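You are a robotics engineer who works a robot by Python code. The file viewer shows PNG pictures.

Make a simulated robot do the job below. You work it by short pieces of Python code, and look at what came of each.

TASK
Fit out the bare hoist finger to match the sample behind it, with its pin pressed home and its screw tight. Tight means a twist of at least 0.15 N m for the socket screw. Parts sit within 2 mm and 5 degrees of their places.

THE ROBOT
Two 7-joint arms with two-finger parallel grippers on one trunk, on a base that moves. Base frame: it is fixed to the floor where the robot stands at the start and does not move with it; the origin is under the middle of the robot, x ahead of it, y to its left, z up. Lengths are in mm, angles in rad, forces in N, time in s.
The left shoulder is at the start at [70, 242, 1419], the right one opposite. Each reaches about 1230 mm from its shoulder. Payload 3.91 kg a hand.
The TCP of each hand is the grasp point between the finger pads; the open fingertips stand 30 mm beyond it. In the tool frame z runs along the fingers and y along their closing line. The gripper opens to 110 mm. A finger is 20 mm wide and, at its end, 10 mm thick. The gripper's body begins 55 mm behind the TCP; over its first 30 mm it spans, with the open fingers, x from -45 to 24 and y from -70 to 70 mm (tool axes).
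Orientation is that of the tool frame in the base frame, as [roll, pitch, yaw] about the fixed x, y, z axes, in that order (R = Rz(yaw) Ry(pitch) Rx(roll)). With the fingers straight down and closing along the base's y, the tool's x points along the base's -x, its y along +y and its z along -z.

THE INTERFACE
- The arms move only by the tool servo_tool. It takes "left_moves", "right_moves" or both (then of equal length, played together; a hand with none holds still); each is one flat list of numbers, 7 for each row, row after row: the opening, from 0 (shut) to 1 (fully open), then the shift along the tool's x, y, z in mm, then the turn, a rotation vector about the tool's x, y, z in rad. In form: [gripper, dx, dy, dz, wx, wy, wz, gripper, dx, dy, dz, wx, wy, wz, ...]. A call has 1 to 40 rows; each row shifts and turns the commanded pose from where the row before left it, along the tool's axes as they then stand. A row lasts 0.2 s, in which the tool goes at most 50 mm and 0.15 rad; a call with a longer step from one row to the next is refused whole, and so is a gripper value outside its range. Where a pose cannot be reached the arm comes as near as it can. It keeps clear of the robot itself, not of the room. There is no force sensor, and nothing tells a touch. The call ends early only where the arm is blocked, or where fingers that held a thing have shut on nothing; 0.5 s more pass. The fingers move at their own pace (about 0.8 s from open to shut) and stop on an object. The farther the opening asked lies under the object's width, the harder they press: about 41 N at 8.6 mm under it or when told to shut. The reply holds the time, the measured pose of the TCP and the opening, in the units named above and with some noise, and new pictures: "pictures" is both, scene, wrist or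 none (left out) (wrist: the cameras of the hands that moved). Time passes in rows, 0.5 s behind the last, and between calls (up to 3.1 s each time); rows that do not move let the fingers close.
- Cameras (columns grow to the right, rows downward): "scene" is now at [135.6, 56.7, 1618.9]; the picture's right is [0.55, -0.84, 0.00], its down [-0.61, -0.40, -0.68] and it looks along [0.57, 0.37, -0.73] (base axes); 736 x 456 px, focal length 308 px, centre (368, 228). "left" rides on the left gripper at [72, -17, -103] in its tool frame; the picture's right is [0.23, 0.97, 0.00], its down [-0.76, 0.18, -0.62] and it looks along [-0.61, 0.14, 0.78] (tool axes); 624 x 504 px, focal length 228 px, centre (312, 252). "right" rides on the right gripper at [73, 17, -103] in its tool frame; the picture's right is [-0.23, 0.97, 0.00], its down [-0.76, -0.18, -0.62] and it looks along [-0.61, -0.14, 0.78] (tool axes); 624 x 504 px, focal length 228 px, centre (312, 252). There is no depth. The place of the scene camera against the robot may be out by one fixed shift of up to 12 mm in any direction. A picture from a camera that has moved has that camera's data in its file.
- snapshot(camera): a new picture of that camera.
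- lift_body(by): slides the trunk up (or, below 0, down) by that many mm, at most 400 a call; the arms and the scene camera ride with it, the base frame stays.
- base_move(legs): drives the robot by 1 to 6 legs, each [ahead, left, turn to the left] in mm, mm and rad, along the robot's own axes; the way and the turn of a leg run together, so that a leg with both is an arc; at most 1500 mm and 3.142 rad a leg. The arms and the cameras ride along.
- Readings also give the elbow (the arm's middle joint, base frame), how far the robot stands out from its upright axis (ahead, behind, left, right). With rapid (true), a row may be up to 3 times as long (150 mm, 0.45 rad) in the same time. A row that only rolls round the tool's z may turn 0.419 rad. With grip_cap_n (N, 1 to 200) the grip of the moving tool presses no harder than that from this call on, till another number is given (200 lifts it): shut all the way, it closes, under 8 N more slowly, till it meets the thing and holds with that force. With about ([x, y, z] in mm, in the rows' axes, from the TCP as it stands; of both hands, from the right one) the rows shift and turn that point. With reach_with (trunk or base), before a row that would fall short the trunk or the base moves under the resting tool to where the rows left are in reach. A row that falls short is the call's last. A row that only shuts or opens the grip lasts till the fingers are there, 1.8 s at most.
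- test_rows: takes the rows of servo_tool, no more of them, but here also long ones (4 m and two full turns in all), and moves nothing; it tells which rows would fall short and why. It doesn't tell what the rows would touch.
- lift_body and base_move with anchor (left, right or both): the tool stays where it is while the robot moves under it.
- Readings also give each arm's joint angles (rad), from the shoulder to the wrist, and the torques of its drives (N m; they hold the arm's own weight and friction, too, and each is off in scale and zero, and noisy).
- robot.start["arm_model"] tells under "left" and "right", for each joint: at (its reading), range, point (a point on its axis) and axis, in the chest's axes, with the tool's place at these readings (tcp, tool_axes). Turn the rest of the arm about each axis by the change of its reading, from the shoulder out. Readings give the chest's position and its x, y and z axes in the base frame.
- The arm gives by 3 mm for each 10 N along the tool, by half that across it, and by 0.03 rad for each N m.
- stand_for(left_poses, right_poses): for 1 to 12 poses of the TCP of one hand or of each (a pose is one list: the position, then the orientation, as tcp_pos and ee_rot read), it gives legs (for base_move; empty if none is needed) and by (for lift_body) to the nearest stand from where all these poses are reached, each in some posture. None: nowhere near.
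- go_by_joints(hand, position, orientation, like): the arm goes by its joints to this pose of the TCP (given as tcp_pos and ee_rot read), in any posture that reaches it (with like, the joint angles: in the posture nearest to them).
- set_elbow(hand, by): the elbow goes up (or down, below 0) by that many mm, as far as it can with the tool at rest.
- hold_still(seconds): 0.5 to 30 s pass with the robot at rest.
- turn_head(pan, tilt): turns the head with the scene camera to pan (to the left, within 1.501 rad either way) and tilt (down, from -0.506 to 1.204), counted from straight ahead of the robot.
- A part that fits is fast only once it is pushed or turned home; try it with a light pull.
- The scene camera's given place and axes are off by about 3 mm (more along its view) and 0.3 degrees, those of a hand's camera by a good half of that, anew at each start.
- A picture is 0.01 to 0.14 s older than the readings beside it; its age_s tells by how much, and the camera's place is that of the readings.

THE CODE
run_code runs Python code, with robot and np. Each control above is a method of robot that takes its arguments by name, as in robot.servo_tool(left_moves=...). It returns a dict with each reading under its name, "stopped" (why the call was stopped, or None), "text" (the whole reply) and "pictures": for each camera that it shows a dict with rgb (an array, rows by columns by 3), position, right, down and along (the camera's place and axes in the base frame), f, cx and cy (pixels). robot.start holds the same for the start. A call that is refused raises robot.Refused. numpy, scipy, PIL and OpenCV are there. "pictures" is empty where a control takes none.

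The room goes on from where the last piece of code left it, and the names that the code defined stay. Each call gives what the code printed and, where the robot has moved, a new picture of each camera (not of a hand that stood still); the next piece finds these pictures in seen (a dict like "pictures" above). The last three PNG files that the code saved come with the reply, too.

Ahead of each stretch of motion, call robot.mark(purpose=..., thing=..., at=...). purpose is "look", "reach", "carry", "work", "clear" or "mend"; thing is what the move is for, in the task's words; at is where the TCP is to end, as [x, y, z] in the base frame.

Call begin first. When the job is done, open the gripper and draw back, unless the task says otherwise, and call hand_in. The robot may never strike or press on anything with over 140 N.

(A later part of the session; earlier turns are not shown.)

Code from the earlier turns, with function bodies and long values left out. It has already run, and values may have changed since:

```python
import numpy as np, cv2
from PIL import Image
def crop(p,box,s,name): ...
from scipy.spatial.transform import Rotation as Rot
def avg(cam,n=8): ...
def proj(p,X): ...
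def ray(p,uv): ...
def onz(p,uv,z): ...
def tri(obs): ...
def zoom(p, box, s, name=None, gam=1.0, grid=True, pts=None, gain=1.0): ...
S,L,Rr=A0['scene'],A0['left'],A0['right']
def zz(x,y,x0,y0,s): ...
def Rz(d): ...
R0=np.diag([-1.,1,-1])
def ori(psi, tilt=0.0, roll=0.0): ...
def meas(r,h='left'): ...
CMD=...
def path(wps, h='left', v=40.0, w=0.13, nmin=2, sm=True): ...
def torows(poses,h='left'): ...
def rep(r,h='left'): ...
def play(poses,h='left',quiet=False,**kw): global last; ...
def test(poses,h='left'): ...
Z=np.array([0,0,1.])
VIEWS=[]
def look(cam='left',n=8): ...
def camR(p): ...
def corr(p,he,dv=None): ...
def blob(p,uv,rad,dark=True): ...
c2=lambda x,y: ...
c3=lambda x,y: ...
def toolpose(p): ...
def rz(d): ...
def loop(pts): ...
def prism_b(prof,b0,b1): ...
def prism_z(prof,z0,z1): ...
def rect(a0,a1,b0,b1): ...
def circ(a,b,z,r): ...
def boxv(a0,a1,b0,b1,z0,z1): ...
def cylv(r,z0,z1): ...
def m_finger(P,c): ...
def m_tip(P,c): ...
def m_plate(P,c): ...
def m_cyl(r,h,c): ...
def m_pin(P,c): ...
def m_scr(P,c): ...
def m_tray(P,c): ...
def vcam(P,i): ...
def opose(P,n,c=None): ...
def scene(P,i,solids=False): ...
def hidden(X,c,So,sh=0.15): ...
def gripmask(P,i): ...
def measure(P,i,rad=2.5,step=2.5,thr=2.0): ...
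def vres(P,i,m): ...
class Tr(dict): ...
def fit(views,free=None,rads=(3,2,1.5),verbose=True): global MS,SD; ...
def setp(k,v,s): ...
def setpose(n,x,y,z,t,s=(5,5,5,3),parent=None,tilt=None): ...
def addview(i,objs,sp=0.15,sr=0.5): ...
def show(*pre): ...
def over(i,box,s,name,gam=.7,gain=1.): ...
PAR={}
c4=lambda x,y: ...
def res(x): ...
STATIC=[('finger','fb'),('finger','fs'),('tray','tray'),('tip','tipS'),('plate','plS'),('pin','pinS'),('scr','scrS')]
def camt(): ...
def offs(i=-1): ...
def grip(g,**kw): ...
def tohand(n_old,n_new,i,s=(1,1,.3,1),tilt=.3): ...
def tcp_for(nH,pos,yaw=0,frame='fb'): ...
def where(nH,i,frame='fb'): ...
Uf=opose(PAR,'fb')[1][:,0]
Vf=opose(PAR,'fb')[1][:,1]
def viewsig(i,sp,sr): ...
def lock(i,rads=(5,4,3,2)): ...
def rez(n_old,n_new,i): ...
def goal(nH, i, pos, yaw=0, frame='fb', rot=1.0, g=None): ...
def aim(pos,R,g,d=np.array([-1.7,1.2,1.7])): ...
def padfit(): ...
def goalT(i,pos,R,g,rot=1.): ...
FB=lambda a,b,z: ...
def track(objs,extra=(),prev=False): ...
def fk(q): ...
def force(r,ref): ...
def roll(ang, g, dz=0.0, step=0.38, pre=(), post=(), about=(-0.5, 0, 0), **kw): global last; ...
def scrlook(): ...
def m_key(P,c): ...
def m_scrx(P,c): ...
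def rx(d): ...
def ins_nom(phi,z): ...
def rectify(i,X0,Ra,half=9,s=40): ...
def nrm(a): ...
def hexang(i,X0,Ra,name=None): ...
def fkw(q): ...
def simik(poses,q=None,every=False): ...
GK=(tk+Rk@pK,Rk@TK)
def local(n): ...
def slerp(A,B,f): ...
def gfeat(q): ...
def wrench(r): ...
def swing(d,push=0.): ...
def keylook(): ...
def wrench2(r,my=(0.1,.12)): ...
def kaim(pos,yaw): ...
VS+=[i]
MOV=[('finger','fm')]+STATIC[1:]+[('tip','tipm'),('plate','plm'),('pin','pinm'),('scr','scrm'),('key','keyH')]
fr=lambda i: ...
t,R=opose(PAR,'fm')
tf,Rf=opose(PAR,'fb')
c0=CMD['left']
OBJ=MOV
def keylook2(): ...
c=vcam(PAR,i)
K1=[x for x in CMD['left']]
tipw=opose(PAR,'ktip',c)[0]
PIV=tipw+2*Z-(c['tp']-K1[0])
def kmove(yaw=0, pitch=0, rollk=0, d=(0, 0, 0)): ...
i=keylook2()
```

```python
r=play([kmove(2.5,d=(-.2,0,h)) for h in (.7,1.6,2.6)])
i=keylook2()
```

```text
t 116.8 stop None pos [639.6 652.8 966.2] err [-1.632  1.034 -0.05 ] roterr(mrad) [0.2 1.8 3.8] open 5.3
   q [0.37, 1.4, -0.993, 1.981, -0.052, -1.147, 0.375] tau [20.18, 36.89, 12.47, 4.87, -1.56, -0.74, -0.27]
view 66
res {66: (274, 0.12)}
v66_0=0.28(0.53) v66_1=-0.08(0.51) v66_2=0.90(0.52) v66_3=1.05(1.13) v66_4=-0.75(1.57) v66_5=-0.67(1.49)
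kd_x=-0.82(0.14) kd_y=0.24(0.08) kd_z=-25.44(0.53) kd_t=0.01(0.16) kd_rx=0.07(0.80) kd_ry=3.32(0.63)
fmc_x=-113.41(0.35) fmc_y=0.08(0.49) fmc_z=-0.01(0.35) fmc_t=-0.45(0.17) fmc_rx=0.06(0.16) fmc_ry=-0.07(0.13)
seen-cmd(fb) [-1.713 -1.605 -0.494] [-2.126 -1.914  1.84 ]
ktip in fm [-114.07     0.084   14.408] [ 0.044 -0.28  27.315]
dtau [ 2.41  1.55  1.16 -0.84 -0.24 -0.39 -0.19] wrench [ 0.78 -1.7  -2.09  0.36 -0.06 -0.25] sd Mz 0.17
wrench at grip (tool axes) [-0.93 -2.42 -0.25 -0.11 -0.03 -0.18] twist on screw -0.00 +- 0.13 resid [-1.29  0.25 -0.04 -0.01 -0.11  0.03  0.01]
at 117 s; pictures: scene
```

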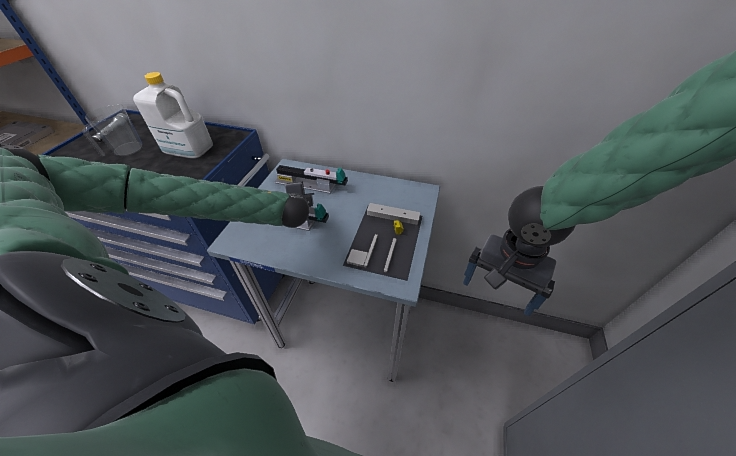

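```python
r=play([kmove(2.5,pitch=p_,d=(-.2,0,h)) for p_,h in ((-.4,3.4),(-.6,4.4),(-.6,5.4))])
i=keylook2()
```

```text
t 117.7 stop None pos [638.7 653.7 969.4] err [-2.848  2.258  0.834] roterr(mrad) [-2.7 -0.1  2.8] open 5.3
   q [0.374, 1.401, -0.991, 1.983, -0.045, -1.152, 0.363] tau [18.99, 34.45, 11.67, 5.13, -1.22, -0.39, -0.08]
view 67
res {67: (274, 0.1)}
v67_0=-0.25(0.54) v67_1=-0.96(0.51) v67_2=0.08(0.52) v67_3=-0.80(1.13) v67_4=0.40(1.57) v67_5=-0.79(1.49)
kd_x=-0.78(0.13) kd_y=0.27(0.08) kd_z=-25.31(0.55) kd_t=0.01(0.15) kd_rx=0.26(0.74) kd_ry=2.77(0.59)
fmc_x=-113.46(0.35) fmc_y=0.04(0.49) fmc_z=0.06(0.35) fmc_t=-0.42(0.16) fmc_rx=0.04(0.16) fmc_ry=-0.06(0.13)
seen-cmd(fb) [-2.428 -1.216  0.955] [-0.833 -3.819  2.179]
ktip in fm [-114.672    0.98    18.353] [ 0.218 -0.06  26.822]
dtau [ 1.17 -0.83  0.3  -0.54  0.1  -0.05  0.  ] wrench [-1.15 -2.65  0.86  0.3  -0.25 -0.55] sd Mz 0.17
wrench at grip (tool axes) [ 0.24 -0.19 -1.29 -0.06 -0.04  0.01] twist on screw -0.10 +- 0.13 resid [-1.    0.85 -0.15  0.03 -0.08  0.06  0.01]
at 118 s; pictures: scene, left
```

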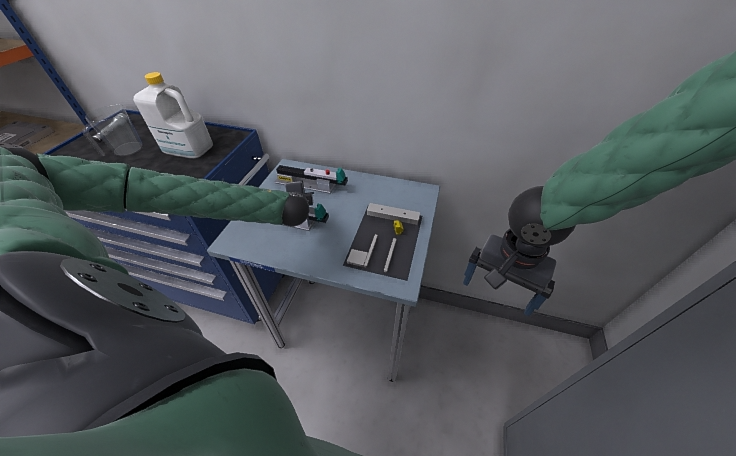

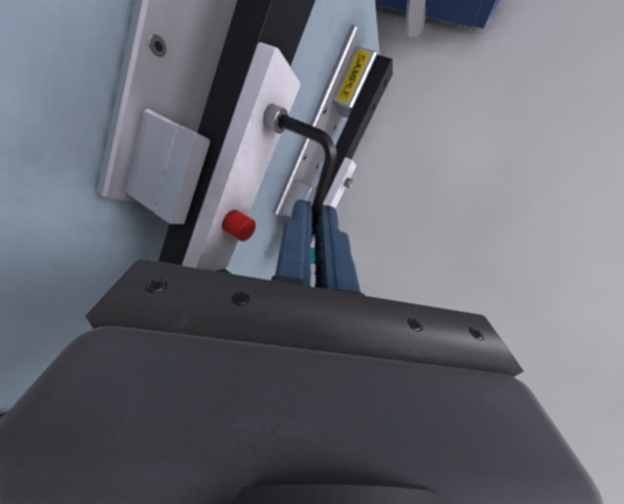

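```python
robot.mark(purpose='carry',thing='hex key',at=GK[0].round().tolist())
c0=CMD['left']
r=play([[c0[0]+h*Z+a*Uf-.3*a*Vf,c0[1],0] for h,a in ((4,0),(13,2),(22,14),(27,38),(29,58))])
for n in ('tipm','plm','pinm','scrm'):
    for k in 'xyz': setp(n+'_'+k,PAR[n+'_'+k],1 if (k=='z' or n in('tipm','plm')) else .05)
setp('tipm_t',0,1);setp('plm_t',-.3,1)
i=keylook2();fit([i],free=lambda k:k.startswith(('v%d_'%i,'fmc','tipm','plm','pinm','scrm')),rads=(2,1.5,1.2));show('fmc','tipm','plm','pinm','scrm','tipS','pinS','scrS')
over(i,(110,0,370,280),5,'a.png')
t,R=opose(PAR,'scrm')
Image.fromarray(np.hstack([nrm(rectify(55,FB(-114,0,17.9),Rf,9,30)),nrm(rectify(i,t+7.9*Z,Rf,9,30))])).save('b.png')
```

```text
t 119.0 stop None pos [638.2 589.4 998.7] err [-3.889 -1.491  1.134] roterr(mrad) [-2.7 -0.1  2.8] open 5.3
   q [0.431, 1.365, -1.007, 2.087, -0.019, -1.293, 0.312] tau [19.13, 32.29, 11.68, 5.92, -1.36, -0.23, -0.08]
view 68
res {68: (329, 0.13)}
v68_0=-0.45(0.46) v68_1=-0.26(0.43) v68_2=-0.05(0.41) v68_3=0.08(0.80) v68_4=-0.92(1.30) v68_5=-0.83(1.19)
kd_x=-0.89(0.10) kd_y=0.24(0.08) kd_z=-25.22(0.54) kd_t=0.01(0.14) kd_rx=-0.58(0.48) kd_ry=3.42(0.53)
fmc_x=-113.65(0.26) fmc_y=-0.15(0.37) fmc_z=0.27(0.28) fmc_t=-0.29(0.12) fmc_rx=-0.07(0.17) fmc_ry=0.06(0.10)
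seen-cmd(fb) [-0.514 -2.996  0.408] [-0.733 -2.706  0.991]
ktip in fm [-54.418 -18.779  47.014] [-0.581  0.004 27.177]
dtau [ 0.94  0.23  0.4  -0.48 -0.03  0.08  0.  ] wrench [ 0.23 -1.51 -0.11  0.18  0.08 -0.07] sd Mz 0.17
wrench at grip (tool axes) [ 0.44 -0.53 -1.29 -0.06 -0.    0.01] twist on screw -0.07 +- 0.12 resid [-0.5  -0.16 -0.02 -0.01 -0.05 -0.01  0.  ]
res {68: (348, 0.12)}
fmc_x=-113.64(0.26) fmc_y=-0.02(0.39) fmc_z=0.43(0.35) fmc_t=-0.41(0.14) fmc_rx=0.41(0.21) fmc_ry=0.11(0.14)
tipm_x=0.52(0.16) tipm_y=0.33(0.42) tipm_z=-11.78(0.35) tipm_t=0.40(0.39)
plm_x=-50.29(0.20) plm_y=1.24(0.57) plm_z=-1.00(0.51) plm_t=-0.05(0.15)
pinm_x=-50.00(0.05) pinm_y=-0.02(0.05) pinm_z=9.94(0.13) pinm_t=0.00(0.00)
scrm_x=-113.99(0.05) scrm_y=0.01(0.05) scrm_z=9.93(0.19) scrm_t=0.00(0.00)
tipS_x=-0.01(0.03) tipS_y=-0.01(0.03) tipS_z=-11.41(0.09) tipS_t=0.00(0.01)
pinS_x=0.00(0.03) pinS_y=-0.00(0.03) pinS_z=9.88(0.07) pinS_t=0.00(0.00)
scrS_x=-64.00(0.03) scrS_y=0.00(0.03) scrS_z=10.15(0.10) scrS_t=0.00(0.00)
at 119 s; pictures: scene, left, a.png, b.png
```

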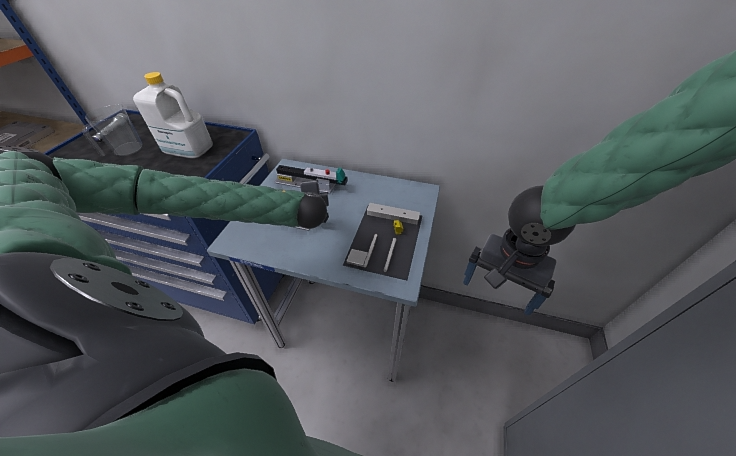

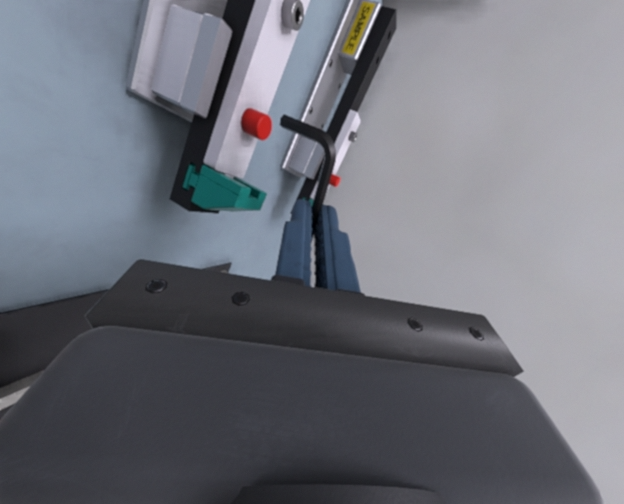

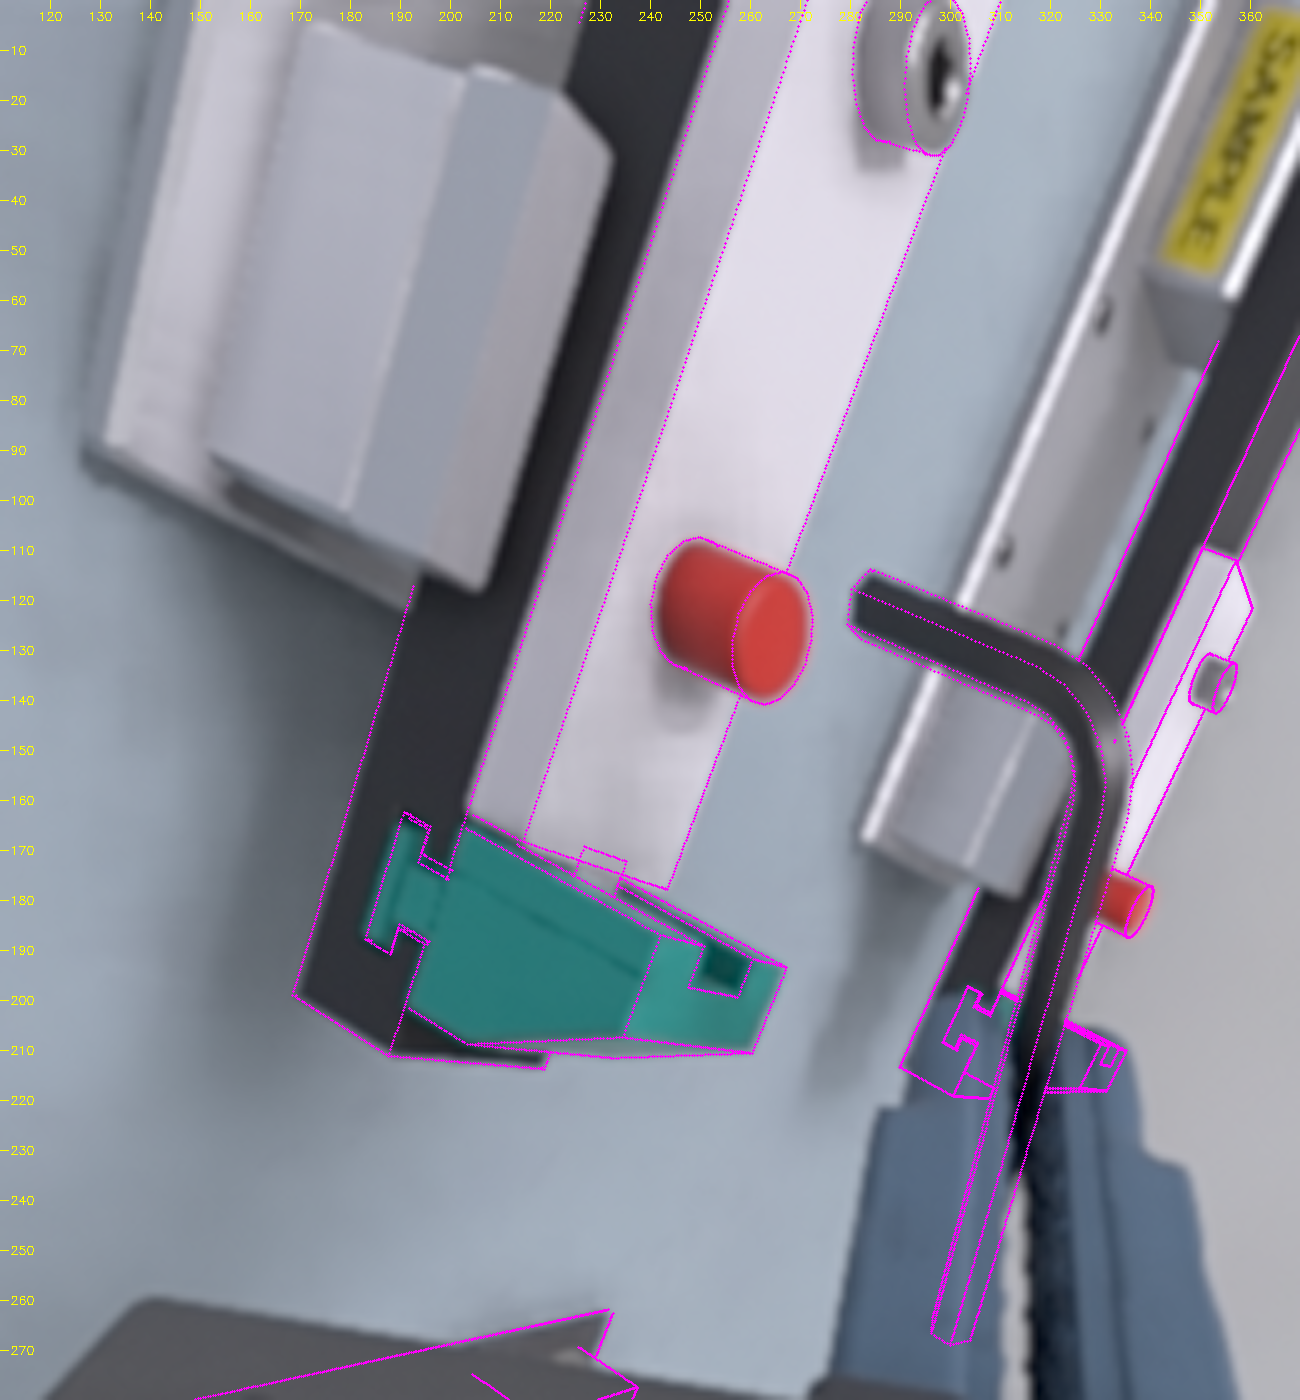

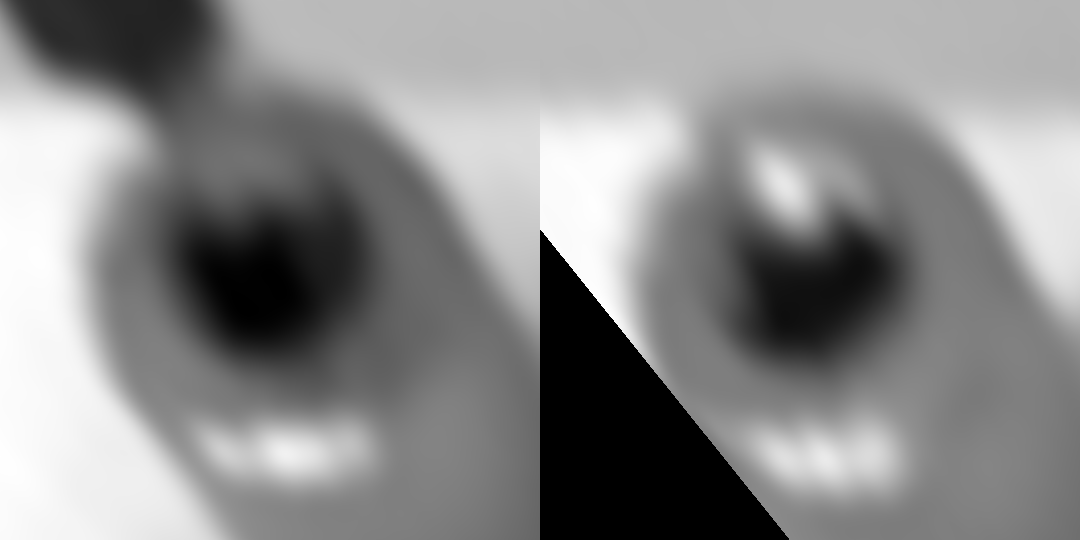

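```python
setp('plm_z',0,.02);setp('plm_y',0.13,.3)
fit([68],free=lambda k:k.startswith(('v68_','fmc','tipm','plm','pinm','scrm')),rads=(2,1.5,1.2));show('plm','pinm','scrm','tipm')
k0=np.array([PAR['key0_x'],PAR['key0_y'],PAR['key0_z']])
E0=tcp_for('keyH',k0,0,'tray');dK=Rf@np.array([-3.1,-.4,.8])
E2=aim(E0[0]+35*Z,E0[1],0,dK);E3=aim(E0[0]+5*Z,E0[1],0,dK);c0=CMD['left']
mid=c0[0]+.68*(E2[0]-c0[0]);mid[2]=tf[2]+75
ps=path([(mid,slerp(c0[1],E2[1],.66),0),E2,E3],v=24,w=.125)
th,_=local('ktip')
print([(Rf.T@(p_+R_@R0@th-tf)).round().tolist() for p_,R_,_ in ps])
rr=test(ps);assert 'every row is in reach' in rr['text']
r=play(ps)
i=track(OBJ,('kd_',));where('keyH',i,'tray');print(k0)
over(i,(0,0,624,330),2,'a.png');
```

```text
res {68: (356, 0.13)}
plm_x=-50.54(0.14) plm_y=0.14(0.17) plm_z=-0.00(0.02) plm_t=-0.40(0.19)
pinm_x=-50.00(0.05) pinm_y=-0.02(0.05) pinm_z=9.96(0.19) pinm_t=0.00(0.00)
scrm_x=-113.99(0.05) scrm_y=0.02(0.05) scrm_z=10.27(0.31) scrm_t=0.00(0.00)
tipm_x=0.35(0.18) tipm_y=-0.35(0.64) tipm_z=-11.57(0.44) tipm_t=-0.38(0.39)
[[-45.0, -20.0, 46.0], [-29.0, -27.0, 43.0], [-10.0, -36.0, 41.0], [8.0, -45.0, 39.0], [27.0, -54.0, 38.0], [46.0, -63.0, 37.0], [64.0, -72.0, 37.0], [82.0, -80.0, 37.0], [100.0, -88.0, 37.0], [117.0, -96.0, 33.0], [133.0, -103.0, 23.0], [149.0, -110.0, 15.0], [165.0, -117.0, 6.0], [181.0, -123.0, -3.0], [181.0, -123.0, -22.0], [181.0, -123.0, -33.0]]
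every row is in reach
t 122.6 stop None pos [646.5 354.1 894.6] err [-3.149  1.364 -0.562] roterr(mrad) [ 1.1 -3.5  0.5] open 5.3
   q [0.677, 0.918, -1.004, 1.669, 1.492, -1.686, -0.623] tau [36.22, 19.13, 12.17, 8.37, 0.02, -0.29, -0.05]
view 69
res {69: (229, 0.07)}
v69_0=0.04(0.09) v69_1=0.49(0.13) v69_2=0.10(0.06) v69_3=0.83(0.98) v69_4=1.43(0.55) v69_5=-0.03(0.42)
kd_x=-1.00(0.10) kd_y=0.25(0.08) kd_z=-25.23(0.53) kd_t=0.03(0.14) kd_rx=-0.66(0.52) kd_ry=3.04(0.49)
seen-cmd(fb) [-2.844 -1.827  0.023] [1.059 1.901 1.367]
keyH in tray [  56.102 -232.148   19.906] [-0.018 -0.211  0.286]
[  55.987 -230.505   15.896]
at 123 s; pictures: scene, left, a.png
```

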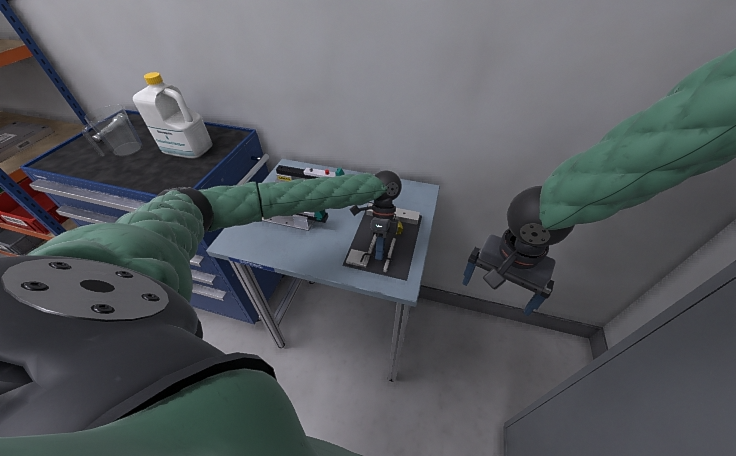

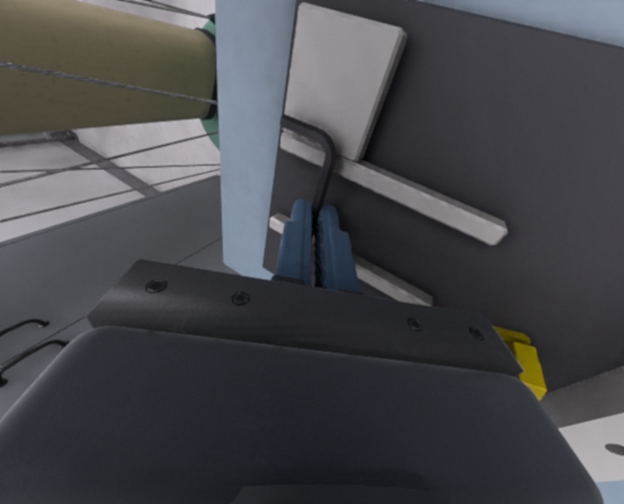

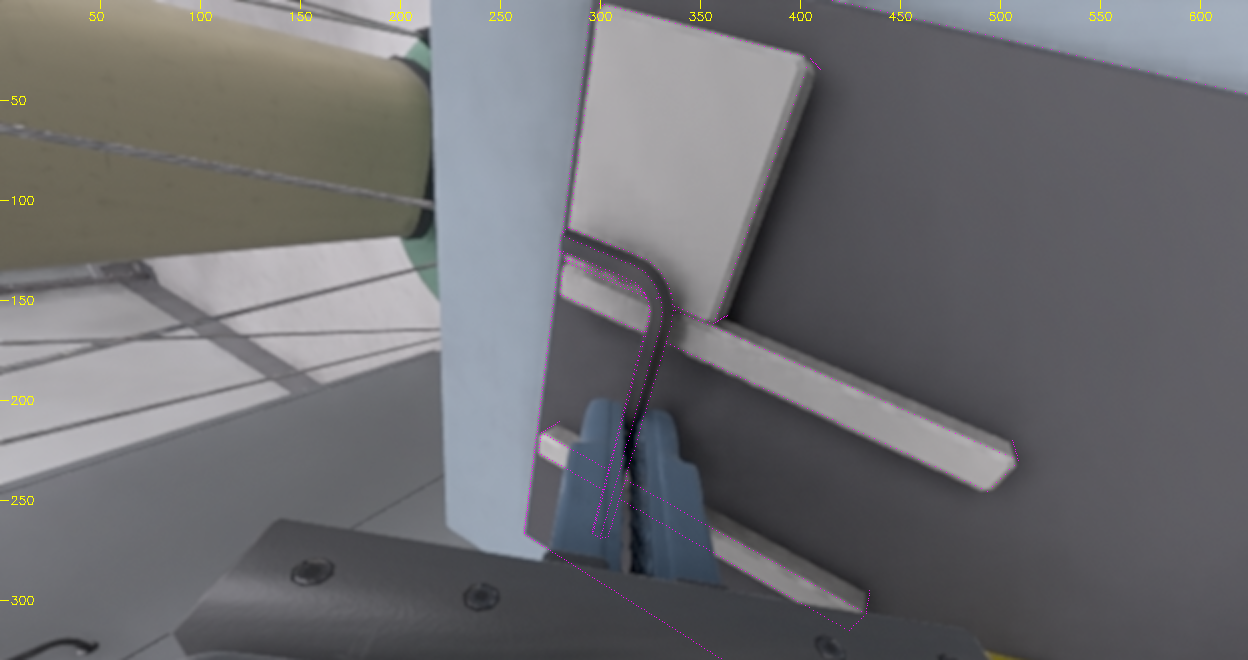

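```python
r=play([list(goal('keyH',i,k0+[0,0,h],0,'tray',rot=0)) for h in (1.8,0.1)])
c0=CMD['left'];zt=c0[1][:,2];up=c0[0]-40*zt+150*Z
robot.mark(purpose='clear',thing='hex key',at=up.round().tolist())
ps=path([(c0[0]-12*zt,c0[1],.14),(c0[0]-40*zt,c0[1],.25),(up,ori(-60),1.)],v=30)
r=play([[c0[0],c0[1],.135]]+ps)
setpose('key1',*k0,0,s=(3,3,.3,3),parent='tray')
i=track(MOV[:-1]+[('key','key1')],('key1',))
over(i,(0,0,624,330),2,'a.png')
sc=avg('scene');Image.fromarray(np.vstack([zoom(S,(235,150,435,290),5,None,.7),zoom(sc,(235,150,435,290),5,None,.7)])).save('b.png')
```

```text
t 123.2 stop None pos [648.5 355.3 890.7] err [-2.684  1.967 -0.552] roterr(mrad) [ 1.1 -3.5  0.5] open 5.3
   q [0.677, 0.913, -1.005, 1.658, 1.487, -1.684, -0.63] tau [35.0, 19.85, 11.53, 7.27, 0.0, -0.1, -0.06]
t 125.7 stop None pos [ 665.1  363.9 1078.4] err [-4.105  2.466  2.369] roterr(mrad) [ 1.2 -0.   0.6] open 110.0
   q [0.808, 1.065, -0.93, 2.028, 1.229, -1.67, -0.218] tau [33.21, 19.11, 13.69, 5.32, -0.46, -0.01, -0.05]
view 70
res {70: (300, 0.11)}
v70_0=0.23(0.38) v70_1=-0.03(0.34) v70_2=1.52(0.18) v70_3=-0.33(1.03) v70_4=1.90(1.12) v70_5=1.50(0.35)
key1_x=56.46(0.23) key1_y=-229.94(0.21) key1_z=15.87(0.29) key1_t=-0.06(0.46)
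seen-cmd(fb) [-3.318 -0.945  0.865] [-0.637  1.543  0.846]
at 126 s; pictures: scene, left, a.png, b.png
```

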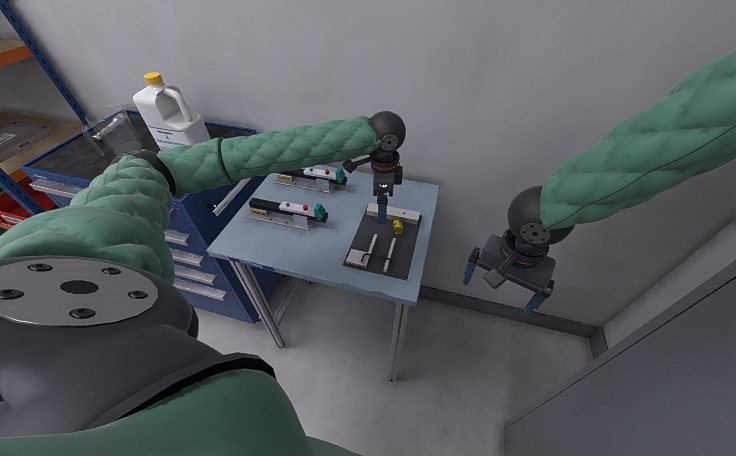

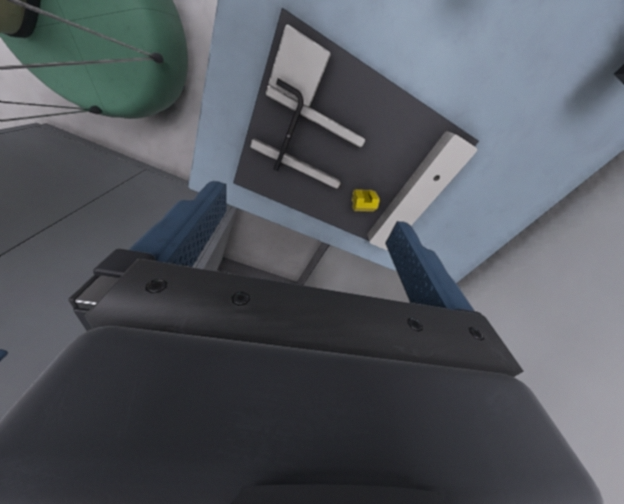

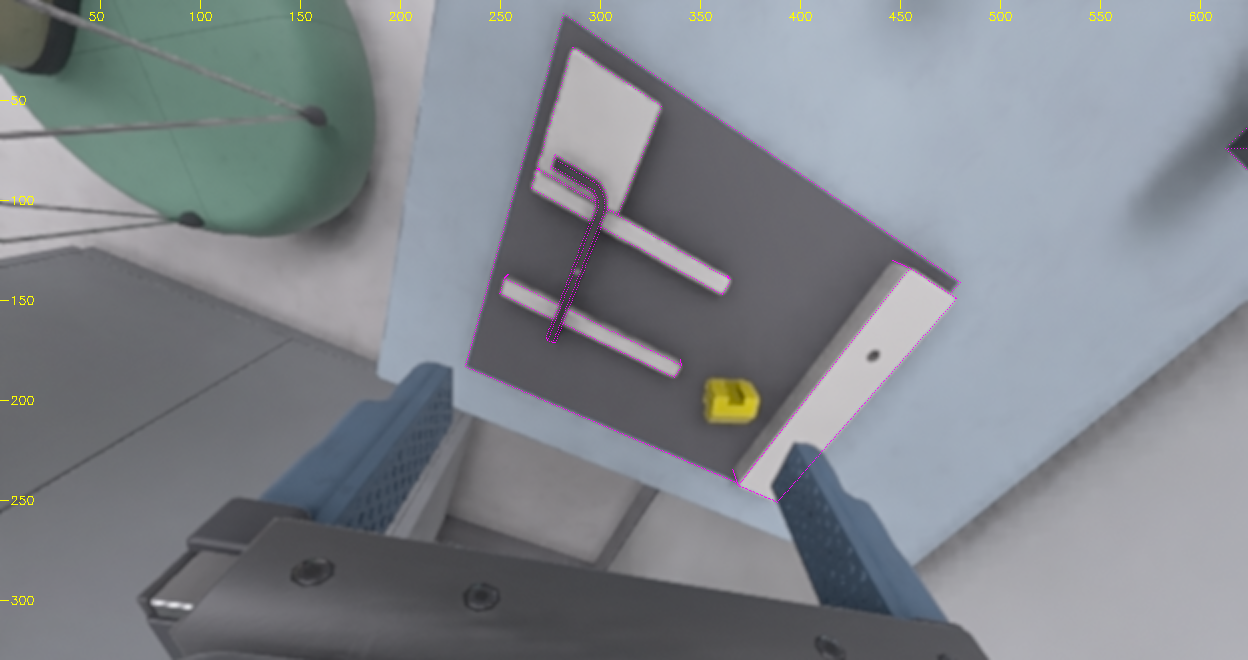

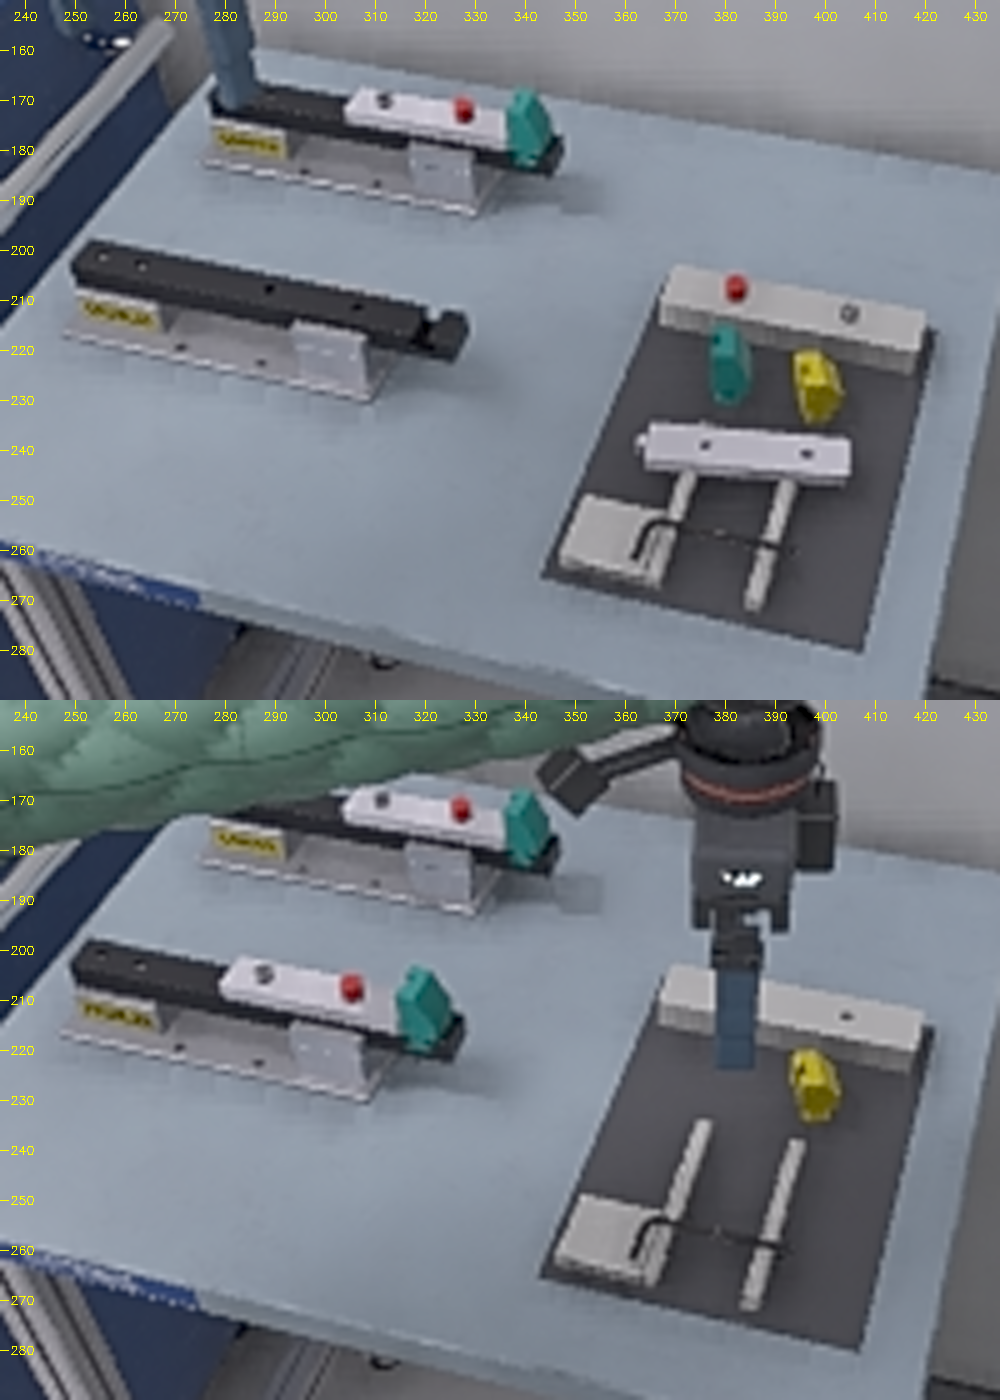

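Request:
hand_in()

```text
Handed in.
```

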